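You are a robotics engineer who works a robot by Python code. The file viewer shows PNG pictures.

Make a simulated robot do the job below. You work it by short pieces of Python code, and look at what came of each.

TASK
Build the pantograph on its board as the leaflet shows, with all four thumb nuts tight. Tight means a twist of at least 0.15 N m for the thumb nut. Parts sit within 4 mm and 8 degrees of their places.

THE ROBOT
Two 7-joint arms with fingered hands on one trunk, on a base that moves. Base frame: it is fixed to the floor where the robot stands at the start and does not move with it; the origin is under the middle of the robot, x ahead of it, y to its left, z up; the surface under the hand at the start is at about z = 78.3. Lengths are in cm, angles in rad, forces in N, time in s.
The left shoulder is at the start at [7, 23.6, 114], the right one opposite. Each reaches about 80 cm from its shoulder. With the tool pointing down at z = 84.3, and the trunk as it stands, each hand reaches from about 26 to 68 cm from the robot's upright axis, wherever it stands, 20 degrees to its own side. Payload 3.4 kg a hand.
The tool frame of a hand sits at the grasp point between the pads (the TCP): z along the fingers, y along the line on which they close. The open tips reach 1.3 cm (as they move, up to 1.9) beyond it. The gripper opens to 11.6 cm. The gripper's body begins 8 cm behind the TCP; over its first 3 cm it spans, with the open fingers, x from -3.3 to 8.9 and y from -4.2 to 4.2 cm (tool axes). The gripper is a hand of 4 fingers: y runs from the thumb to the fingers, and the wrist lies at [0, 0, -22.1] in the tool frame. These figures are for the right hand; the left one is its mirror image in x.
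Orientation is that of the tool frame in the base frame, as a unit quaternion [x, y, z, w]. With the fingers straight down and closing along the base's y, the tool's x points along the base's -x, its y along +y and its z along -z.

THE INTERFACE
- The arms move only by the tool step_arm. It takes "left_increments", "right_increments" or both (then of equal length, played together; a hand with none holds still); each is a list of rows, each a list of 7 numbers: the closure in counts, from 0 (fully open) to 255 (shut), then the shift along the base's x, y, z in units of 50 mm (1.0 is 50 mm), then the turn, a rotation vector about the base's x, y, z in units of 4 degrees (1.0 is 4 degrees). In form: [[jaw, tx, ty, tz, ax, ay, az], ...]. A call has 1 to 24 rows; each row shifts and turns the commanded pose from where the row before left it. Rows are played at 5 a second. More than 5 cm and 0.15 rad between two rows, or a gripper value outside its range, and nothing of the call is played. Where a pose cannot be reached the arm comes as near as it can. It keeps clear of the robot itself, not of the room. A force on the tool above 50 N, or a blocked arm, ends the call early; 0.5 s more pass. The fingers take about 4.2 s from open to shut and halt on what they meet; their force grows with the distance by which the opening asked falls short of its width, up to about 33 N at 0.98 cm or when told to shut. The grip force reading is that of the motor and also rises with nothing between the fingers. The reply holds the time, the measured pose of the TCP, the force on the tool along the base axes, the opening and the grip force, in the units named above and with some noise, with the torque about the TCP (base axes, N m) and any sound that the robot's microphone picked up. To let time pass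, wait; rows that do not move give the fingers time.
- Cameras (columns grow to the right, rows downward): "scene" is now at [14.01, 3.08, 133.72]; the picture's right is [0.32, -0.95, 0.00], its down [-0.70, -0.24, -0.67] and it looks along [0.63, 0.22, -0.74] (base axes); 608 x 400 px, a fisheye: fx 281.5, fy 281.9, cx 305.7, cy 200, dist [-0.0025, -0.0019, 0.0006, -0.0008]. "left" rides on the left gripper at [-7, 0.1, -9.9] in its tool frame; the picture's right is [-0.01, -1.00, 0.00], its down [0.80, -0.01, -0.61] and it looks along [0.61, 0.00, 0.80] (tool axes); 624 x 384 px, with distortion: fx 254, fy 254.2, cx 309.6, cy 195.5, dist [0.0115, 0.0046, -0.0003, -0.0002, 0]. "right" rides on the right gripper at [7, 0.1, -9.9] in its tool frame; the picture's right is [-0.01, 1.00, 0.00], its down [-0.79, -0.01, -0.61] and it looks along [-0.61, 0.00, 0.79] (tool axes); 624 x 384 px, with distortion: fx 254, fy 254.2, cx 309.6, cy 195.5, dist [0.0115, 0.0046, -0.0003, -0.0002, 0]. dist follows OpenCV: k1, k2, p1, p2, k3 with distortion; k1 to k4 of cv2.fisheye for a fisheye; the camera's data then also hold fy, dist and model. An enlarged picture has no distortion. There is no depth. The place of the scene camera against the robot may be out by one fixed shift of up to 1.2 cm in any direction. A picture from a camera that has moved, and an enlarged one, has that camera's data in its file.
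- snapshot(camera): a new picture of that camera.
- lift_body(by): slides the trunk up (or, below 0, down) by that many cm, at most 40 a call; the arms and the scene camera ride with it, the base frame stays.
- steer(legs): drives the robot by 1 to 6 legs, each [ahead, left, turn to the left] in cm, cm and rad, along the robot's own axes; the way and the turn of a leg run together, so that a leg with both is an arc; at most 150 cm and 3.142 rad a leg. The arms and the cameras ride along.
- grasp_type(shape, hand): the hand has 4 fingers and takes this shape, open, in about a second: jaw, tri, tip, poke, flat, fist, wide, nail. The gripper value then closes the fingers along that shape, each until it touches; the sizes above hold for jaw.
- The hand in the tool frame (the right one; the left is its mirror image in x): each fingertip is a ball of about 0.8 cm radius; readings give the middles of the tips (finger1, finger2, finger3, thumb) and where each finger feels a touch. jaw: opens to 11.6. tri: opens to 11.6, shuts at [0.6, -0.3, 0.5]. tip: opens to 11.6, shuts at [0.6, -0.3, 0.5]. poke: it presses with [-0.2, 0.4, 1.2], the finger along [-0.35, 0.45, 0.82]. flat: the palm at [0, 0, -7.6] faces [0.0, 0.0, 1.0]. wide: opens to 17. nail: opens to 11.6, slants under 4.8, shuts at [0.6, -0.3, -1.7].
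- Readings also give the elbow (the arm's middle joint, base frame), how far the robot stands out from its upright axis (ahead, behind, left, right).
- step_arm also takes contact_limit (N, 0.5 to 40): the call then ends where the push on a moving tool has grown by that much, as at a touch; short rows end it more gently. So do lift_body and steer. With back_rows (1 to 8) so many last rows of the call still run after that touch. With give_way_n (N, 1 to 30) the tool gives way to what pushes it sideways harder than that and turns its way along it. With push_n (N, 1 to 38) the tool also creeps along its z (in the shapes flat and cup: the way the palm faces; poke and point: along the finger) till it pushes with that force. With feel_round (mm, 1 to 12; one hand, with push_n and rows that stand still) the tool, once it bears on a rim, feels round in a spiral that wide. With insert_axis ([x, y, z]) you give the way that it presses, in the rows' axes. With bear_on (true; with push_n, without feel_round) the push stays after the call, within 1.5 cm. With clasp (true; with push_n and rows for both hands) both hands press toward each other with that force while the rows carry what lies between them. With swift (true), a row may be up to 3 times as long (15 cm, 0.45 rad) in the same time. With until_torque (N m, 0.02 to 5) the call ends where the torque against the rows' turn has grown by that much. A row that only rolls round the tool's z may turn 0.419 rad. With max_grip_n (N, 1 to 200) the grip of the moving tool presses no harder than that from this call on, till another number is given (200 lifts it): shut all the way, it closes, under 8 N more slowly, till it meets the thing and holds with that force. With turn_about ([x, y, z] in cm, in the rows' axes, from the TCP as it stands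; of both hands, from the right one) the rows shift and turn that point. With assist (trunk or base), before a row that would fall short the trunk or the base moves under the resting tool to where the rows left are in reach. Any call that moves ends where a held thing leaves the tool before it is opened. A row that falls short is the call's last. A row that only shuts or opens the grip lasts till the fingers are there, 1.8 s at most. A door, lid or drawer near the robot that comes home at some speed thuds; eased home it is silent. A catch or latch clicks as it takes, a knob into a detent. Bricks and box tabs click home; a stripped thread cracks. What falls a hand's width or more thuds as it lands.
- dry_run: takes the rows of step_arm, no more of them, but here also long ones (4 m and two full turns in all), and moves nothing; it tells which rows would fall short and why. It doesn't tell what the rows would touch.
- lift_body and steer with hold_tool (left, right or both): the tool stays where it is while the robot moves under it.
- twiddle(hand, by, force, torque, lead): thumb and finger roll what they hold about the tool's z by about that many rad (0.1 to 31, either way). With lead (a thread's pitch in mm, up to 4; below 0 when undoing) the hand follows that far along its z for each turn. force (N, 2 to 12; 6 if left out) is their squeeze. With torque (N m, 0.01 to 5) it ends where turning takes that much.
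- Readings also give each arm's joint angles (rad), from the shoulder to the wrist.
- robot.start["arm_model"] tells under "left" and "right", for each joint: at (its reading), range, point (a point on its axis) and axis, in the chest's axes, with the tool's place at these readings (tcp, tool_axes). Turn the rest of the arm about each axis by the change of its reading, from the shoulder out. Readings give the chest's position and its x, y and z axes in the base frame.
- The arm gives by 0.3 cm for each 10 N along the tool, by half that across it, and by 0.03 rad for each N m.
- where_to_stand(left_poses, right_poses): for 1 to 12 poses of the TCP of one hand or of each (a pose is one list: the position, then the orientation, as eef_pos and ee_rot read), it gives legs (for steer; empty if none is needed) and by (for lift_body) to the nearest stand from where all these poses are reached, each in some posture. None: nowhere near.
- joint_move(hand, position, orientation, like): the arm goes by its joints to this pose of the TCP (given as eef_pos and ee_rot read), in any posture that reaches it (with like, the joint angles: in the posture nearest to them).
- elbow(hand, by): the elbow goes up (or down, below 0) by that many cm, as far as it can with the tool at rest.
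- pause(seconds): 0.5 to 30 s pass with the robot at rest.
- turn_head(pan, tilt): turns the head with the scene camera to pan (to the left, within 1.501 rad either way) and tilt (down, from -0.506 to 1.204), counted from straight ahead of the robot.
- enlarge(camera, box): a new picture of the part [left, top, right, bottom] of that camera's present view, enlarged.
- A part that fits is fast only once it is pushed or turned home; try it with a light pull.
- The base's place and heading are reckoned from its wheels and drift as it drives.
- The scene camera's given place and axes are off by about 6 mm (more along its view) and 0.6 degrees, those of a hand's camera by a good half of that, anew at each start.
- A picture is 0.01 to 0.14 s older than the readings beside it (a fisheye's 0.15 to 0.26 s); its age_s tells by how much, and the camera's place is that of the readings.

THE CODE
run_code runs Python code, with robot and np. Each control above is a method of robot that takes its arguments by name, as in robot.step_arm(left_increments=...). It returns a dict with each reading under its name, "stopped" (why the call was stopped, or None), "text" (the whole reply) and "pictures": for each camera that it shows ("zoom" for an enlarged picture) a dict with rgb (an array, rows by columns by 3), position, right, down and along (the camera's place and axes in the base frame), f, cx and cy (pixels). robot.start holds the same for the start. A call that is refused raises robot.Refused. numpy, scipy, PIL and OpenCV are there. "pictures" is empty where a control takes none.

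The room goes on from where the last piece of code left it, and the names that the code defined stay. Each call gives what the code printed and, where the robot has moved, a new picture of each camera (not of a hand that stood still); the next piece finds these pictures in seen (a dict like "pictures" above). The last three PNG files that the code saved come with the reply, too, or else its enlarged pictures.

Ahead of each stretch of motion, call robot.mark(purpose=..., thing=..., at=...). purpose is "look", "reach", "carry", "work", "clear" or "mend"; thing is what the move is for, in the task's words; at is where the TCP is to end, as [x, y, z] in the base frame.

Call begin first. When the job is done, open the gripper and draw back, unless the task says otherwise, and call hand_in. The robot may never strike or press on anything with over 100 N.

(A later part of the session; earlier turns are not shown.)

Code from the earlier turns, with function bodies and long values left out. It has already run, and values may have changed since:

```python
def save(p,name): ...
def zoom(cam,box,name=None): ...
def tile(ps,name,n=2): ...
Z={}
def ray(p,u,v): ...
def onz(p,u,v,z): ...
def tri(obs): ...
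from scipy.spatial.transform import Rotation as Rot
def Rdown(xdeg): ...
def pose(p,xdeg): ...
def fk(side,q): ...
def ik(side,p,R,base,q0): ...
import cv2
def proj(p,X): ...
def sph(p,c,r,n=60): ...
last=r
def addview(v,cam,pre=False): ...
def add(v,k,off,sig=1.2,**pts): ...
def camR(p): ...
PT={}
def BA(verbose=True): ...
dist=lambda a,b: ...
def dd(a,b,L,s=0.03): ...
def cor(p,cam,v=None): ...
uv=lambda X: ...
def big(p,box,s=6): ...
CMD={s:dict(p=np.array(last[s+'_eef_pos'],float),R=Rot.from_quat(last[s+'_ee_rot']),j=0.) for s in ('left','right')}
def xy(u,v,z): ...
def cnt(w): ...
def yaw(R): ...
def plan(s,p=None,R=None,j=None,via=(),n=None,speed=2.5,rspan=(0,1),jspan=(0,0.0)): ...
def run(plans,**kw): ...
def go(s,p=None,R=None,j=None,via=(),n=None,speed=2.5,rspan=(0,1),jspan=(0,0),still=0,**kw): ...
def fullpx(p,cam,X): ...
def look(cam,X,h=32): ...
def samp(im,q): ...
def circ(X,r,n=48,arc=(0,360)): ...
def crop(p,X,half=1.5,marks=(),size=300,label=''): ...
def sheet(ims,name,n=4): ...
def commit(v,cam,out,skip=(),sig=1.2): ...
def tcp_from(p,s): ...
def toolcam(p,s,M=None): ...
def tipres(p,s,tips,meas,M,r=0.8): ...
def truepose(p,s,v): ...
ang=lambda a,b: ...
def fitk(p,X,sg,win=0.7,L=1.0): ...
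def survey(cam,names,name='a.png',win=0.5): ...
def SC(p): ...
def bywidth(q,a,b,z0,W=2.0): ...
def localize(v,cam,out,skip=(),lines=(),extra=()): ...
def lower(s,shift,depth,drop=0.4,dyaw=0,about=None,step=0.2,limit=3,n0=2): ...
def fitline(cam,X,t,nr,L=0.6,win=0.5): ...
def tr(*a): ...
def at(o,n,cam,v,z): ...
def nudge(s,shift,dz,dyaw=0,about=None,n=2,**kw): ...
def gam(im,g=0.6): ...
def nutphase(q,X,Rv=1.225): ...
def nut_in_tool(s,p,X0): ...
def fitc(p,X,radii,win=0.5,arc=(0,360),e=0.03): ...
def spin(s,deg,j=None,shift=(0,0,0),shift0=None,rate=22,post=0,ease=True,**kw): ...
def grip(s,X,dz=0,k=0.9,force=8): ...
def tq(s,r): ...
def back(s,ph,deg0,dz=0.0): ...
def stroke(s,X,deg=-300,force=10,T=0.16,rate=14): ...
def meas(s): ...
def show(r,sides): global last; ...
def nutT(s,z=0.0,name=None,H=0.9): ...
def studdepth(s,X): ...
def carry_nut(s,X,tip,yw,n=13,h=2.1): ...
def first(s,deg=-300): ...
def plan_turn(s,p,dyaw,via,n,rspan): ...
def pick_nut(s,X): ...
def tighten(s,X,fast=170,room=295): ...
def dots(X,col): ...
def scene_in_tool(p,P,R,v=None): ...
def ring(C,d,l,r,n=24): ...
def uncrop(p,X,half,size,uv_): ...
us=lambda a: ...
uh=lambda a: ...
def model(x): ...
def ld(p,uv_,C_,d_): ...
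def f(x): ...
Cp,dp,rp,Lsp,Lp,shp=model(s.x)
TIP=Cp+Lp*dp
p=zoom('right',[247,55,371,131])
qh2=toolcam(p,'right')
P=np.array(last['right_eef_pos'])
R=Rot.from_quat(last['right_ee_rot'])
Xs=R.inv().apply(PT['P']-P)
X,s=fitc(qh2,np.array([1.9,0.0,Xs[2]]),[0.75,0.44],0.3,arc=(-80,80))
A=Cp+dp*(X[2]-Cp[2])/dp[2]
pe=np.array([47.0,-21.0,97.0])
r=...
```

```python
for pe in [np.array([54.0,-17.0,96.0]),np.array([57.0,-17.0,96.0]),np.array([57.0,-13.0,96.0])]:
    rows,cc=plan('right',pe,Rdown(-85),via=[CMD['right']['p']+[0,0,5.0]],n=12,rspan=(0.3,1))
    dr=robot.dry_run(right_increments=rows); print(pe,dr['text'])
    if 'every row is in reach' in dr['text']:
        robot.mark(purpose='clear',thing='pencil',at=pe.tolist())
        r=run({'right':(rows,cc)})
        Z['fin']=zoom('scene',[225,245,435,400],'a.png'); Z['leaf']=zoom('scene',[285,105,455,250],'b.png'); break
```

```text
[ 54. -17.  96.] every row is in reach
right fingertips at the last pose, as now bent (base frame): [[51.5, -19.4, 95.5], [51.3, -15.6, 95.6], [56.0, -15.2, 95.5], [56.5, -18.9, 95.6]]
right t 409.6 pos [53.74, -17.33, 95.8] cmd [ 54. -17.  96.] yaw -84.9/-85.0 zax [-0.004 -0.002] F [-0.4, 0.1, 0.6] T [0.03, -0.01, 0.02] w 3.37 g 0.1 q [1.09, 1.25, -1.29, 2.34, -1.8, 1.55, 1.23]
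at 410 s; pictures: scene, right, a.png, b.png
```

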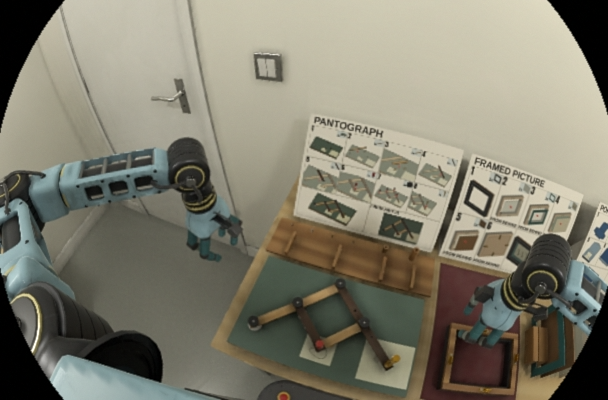

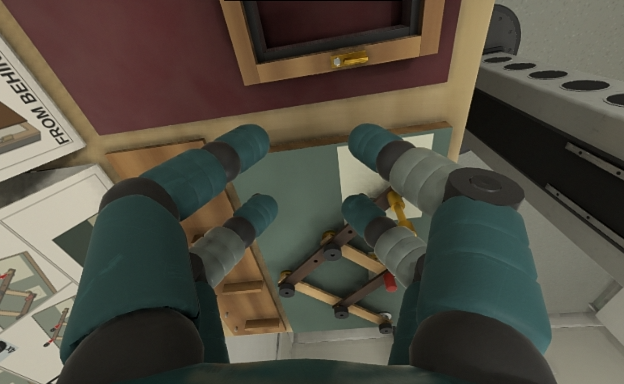

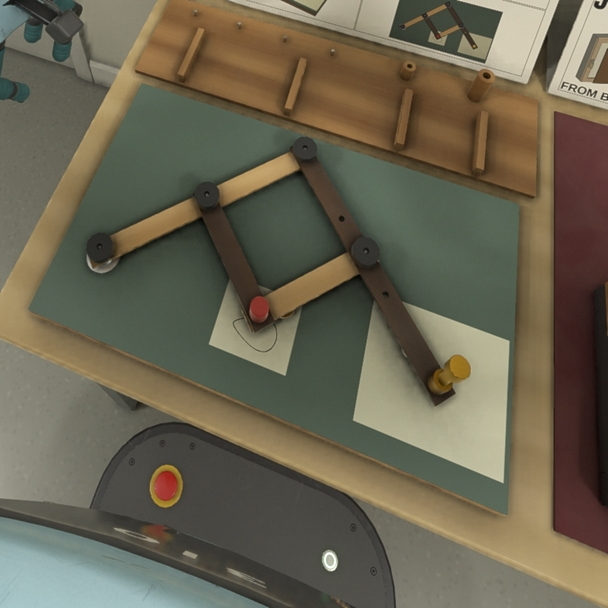

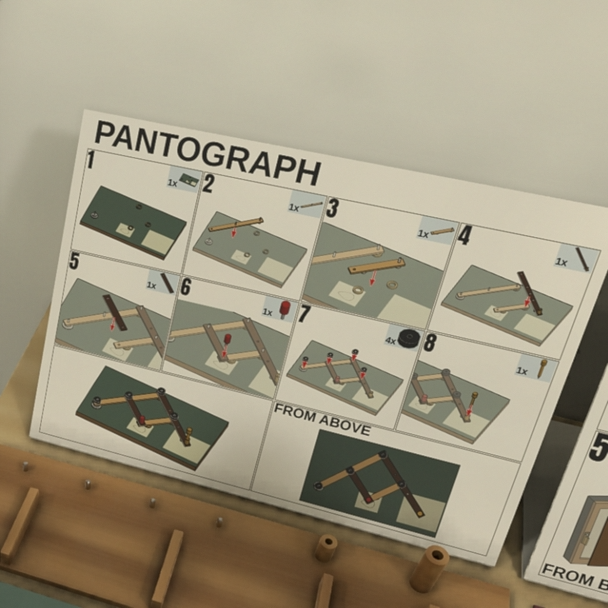

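```python
o=survey('scene',['p3','p4','q3','q2','q4','bNL','bFL','D1','D3'],'c.png')
localize('final','scene',o,skip=('D1','D3'))
for n in ['D1','D3']: print(n,(at(o,n,'scene','final',PT[n][2])-PT[n])[:2])
ims=[]
for n,X,rr in [('O',np.r_[PT['Otip'][:2],83.0],1.1),('M',np.r_[PT['Mtip'][:2],83.5],1.1),('A',np.r_[PT['Atip'][:2],83.5],1.1),('B',np.r_[PT['Btip'][:2],83.5],1.1),('T',np.r_[PT['T'][:2],84.0],0.7),('cap',np.r_[PT['P'][:2],80.08+Lp],0.79)]:
    q=cor(look('scene',X),'scene','final'); mk=[circ(X,rr,24),[X]]+([circ(PT['P'],0.75,24)] if n=='cap' else [])
    ims.append(crop(q,X,3.0 if n=='cap' else 2.2,mk,size=400,label=n))
sheet(ims,'a.png',3)
tile([cv2.resize(np.asarray(zoom('scene',b)['rgb']).astype(np.uint8),(700,700)) for b in ([303,182,361,240],[372,198,430,256])],'b.png',2)
```

```text
p3 [37.292  3.797 80.081] d [-0.096 -0.001] score 1.64
p4 [35.663 10.628 80.08 ] d [-0.098  0.007] score 1.66
q3 [ 40.385 -13.97   80.077] d [-0.095 -0.012] score 1.68
q2 [ 50.335 -11.6    80.077] d [-0.076 -0.009] score 1.62
q4 [37.625 -2.365 80.074] d [-0.104  0.01 ] score 1.75
bNL [28.912 25.996 80.074] d [-0.123  0.031] score 1.05
bFL [53.238 31.815 80.067] d [-0.053  0.012] score 0.95
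D1 [51.093  5.441 82.03 ] d [-0.086  0.013] score 1.45
D3 [47.178 -0.768 82.06 ] d [-0.091  0.   ] score 1.36
final res [-0.1 -0.1 -0.1 -0.  -0.  -0.1 -0.1  0.3  0.4 -0.   0.5 -0.4 -0.6  0.4] corr [ 0.067  0.004 -0.061] [-0.006 -0.034 -0.002]
D1 [-0.     0.009]
D3 [-0.003  0.001]
at 410 s; pictures: c.png, a.png, b.png
```

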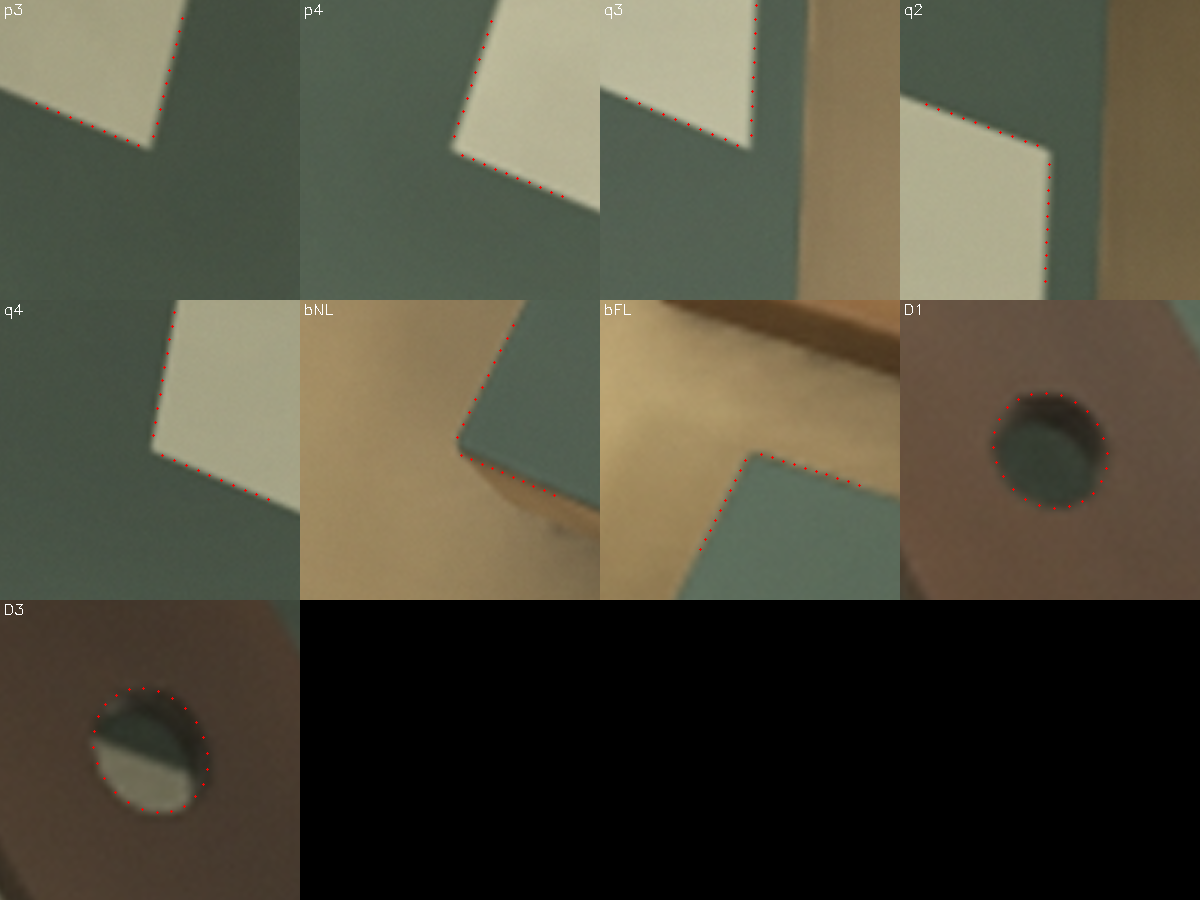

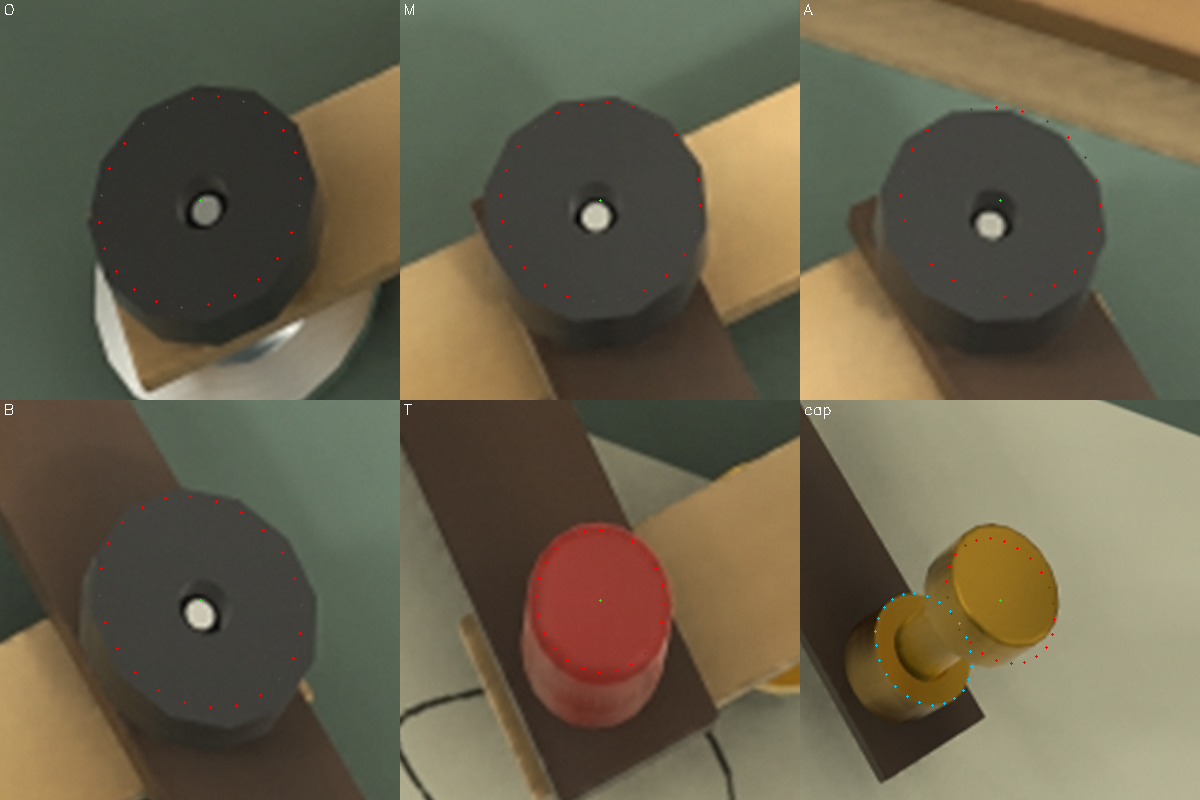

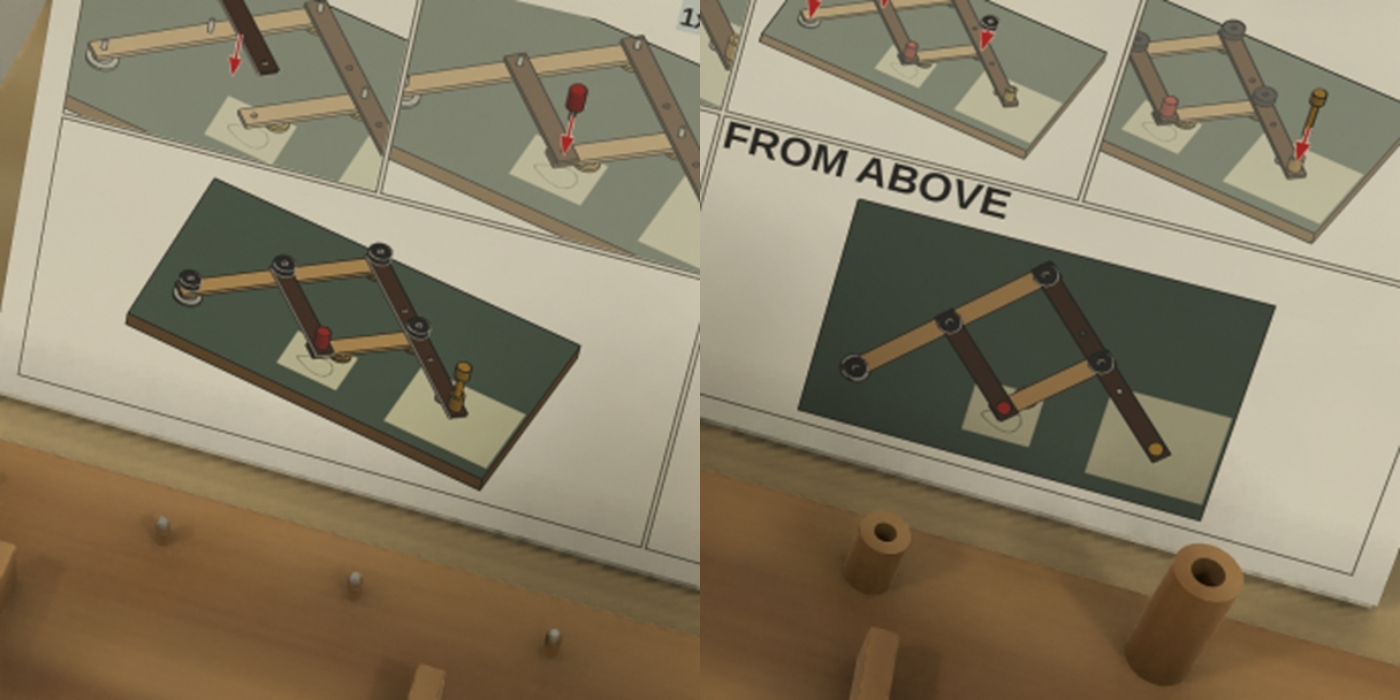

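```python
p=look('right',PT['P']+[0,0,0.3],30); q=cor(p,'right'); save(p,'a.png')
Xs,s=fitc(q,PT['P'],[0.75],0.5); print('sleeve',Xs,s)
qs=cor(look('scene',PT['P']+[0,0,4]),'scene','final'); Xc,s=fitc(qs,np.r_[PT['P'][:2],88.45],[0.78],0.4); print('cap scene',Xc)
Xh,s=fitc(q,Xc+(Xs-PT['P']),[0.78],0.4); print('cap hand',Xh-(Xs-PT['P']))
q2=dict(q); q2['position']=q['position']-(Xs-PT['P'])
print(tri([(qs,*proj(qs,Xc)[0]),(q2,*proj(q,Xh)[0])]))
sheet([crop(q2,PT['P']+[0,0,0.3],3.5,[circ(PT['P'],0.75,24),circ(Xh-(Xs-PT['P']),0.78,24),[np.r_[PT['P'][:2],80.08]]],size=800)],'b.png')
```

```text
sleeve [43.429 -6.928 84.1  ] 1.7494109770947552
cap scene [43.609 -6.994 88.45 ]
cap hand [43.598 -6.947 88.45 ]
(array([43.61, -6.98, 88.48]), [0.01, 0.01])
at 410 s; pictures: a.png, b.png
```

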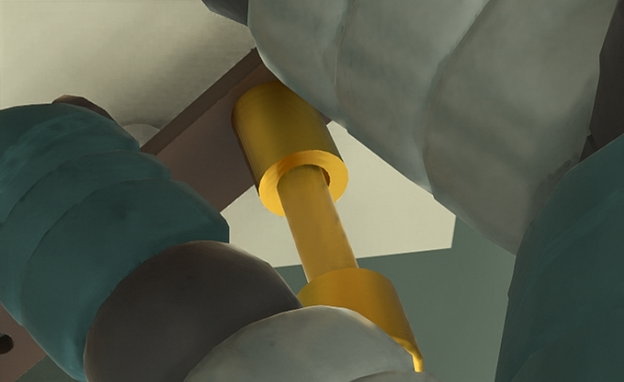

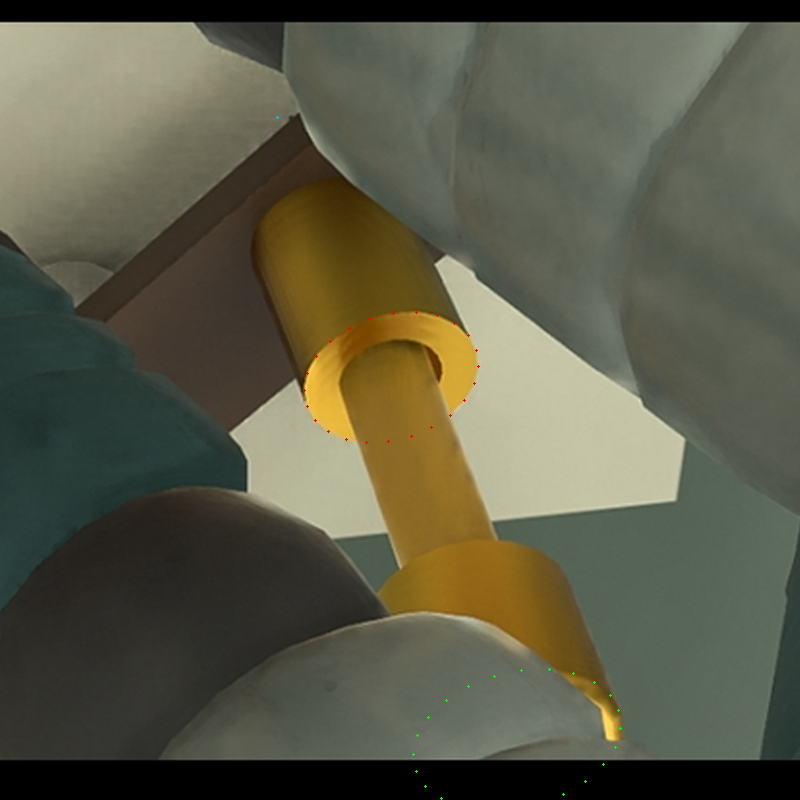

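```python
T0=np.array([PT['P'][0]-0.12,PT['P'][1],80.08])
p=look('right',T0,16); q=cor(p,'right'); q['position']=q['position']-(Xs-PT['P'])
ims=[crop(q,T0,1.2,[[T0],[T0+[0,0,0.4]]],size=600),crop(q,T0,1.2,size=600)]
pl=look('left',PT['P'],24)
if pl is not None: ims.append(crop(cor(pl,'left'),PT['P'],6,[[T0]],size=600))
sheet(ims,'a.png')
```

```text
at 410 s; pictures: a.png
```

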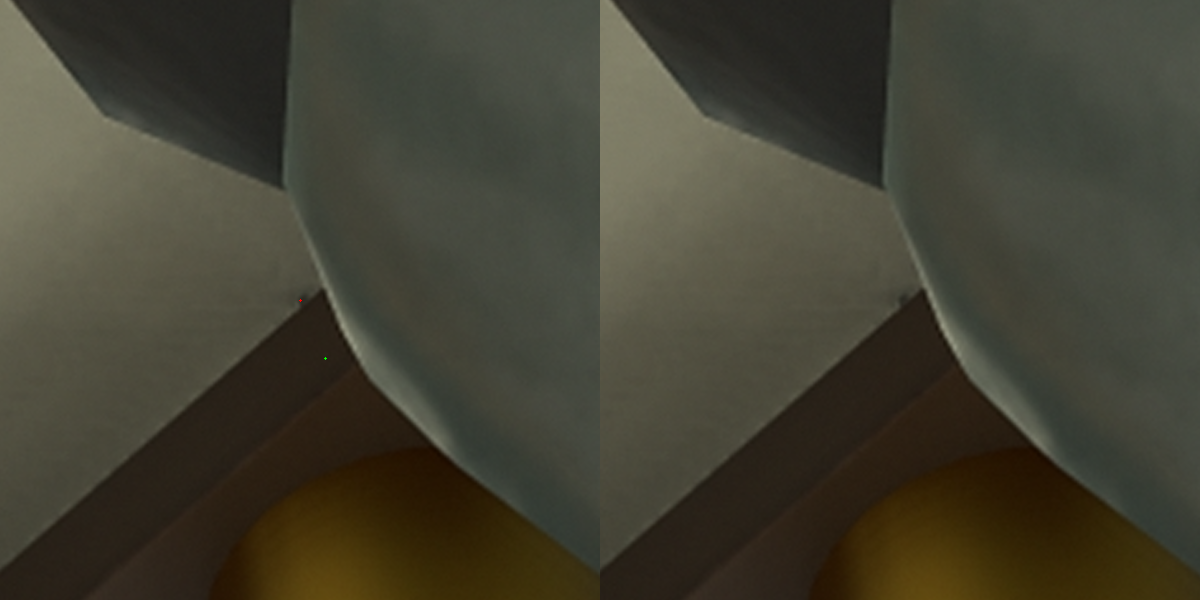

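Request:
hand_in()

```text
Handed in.
```

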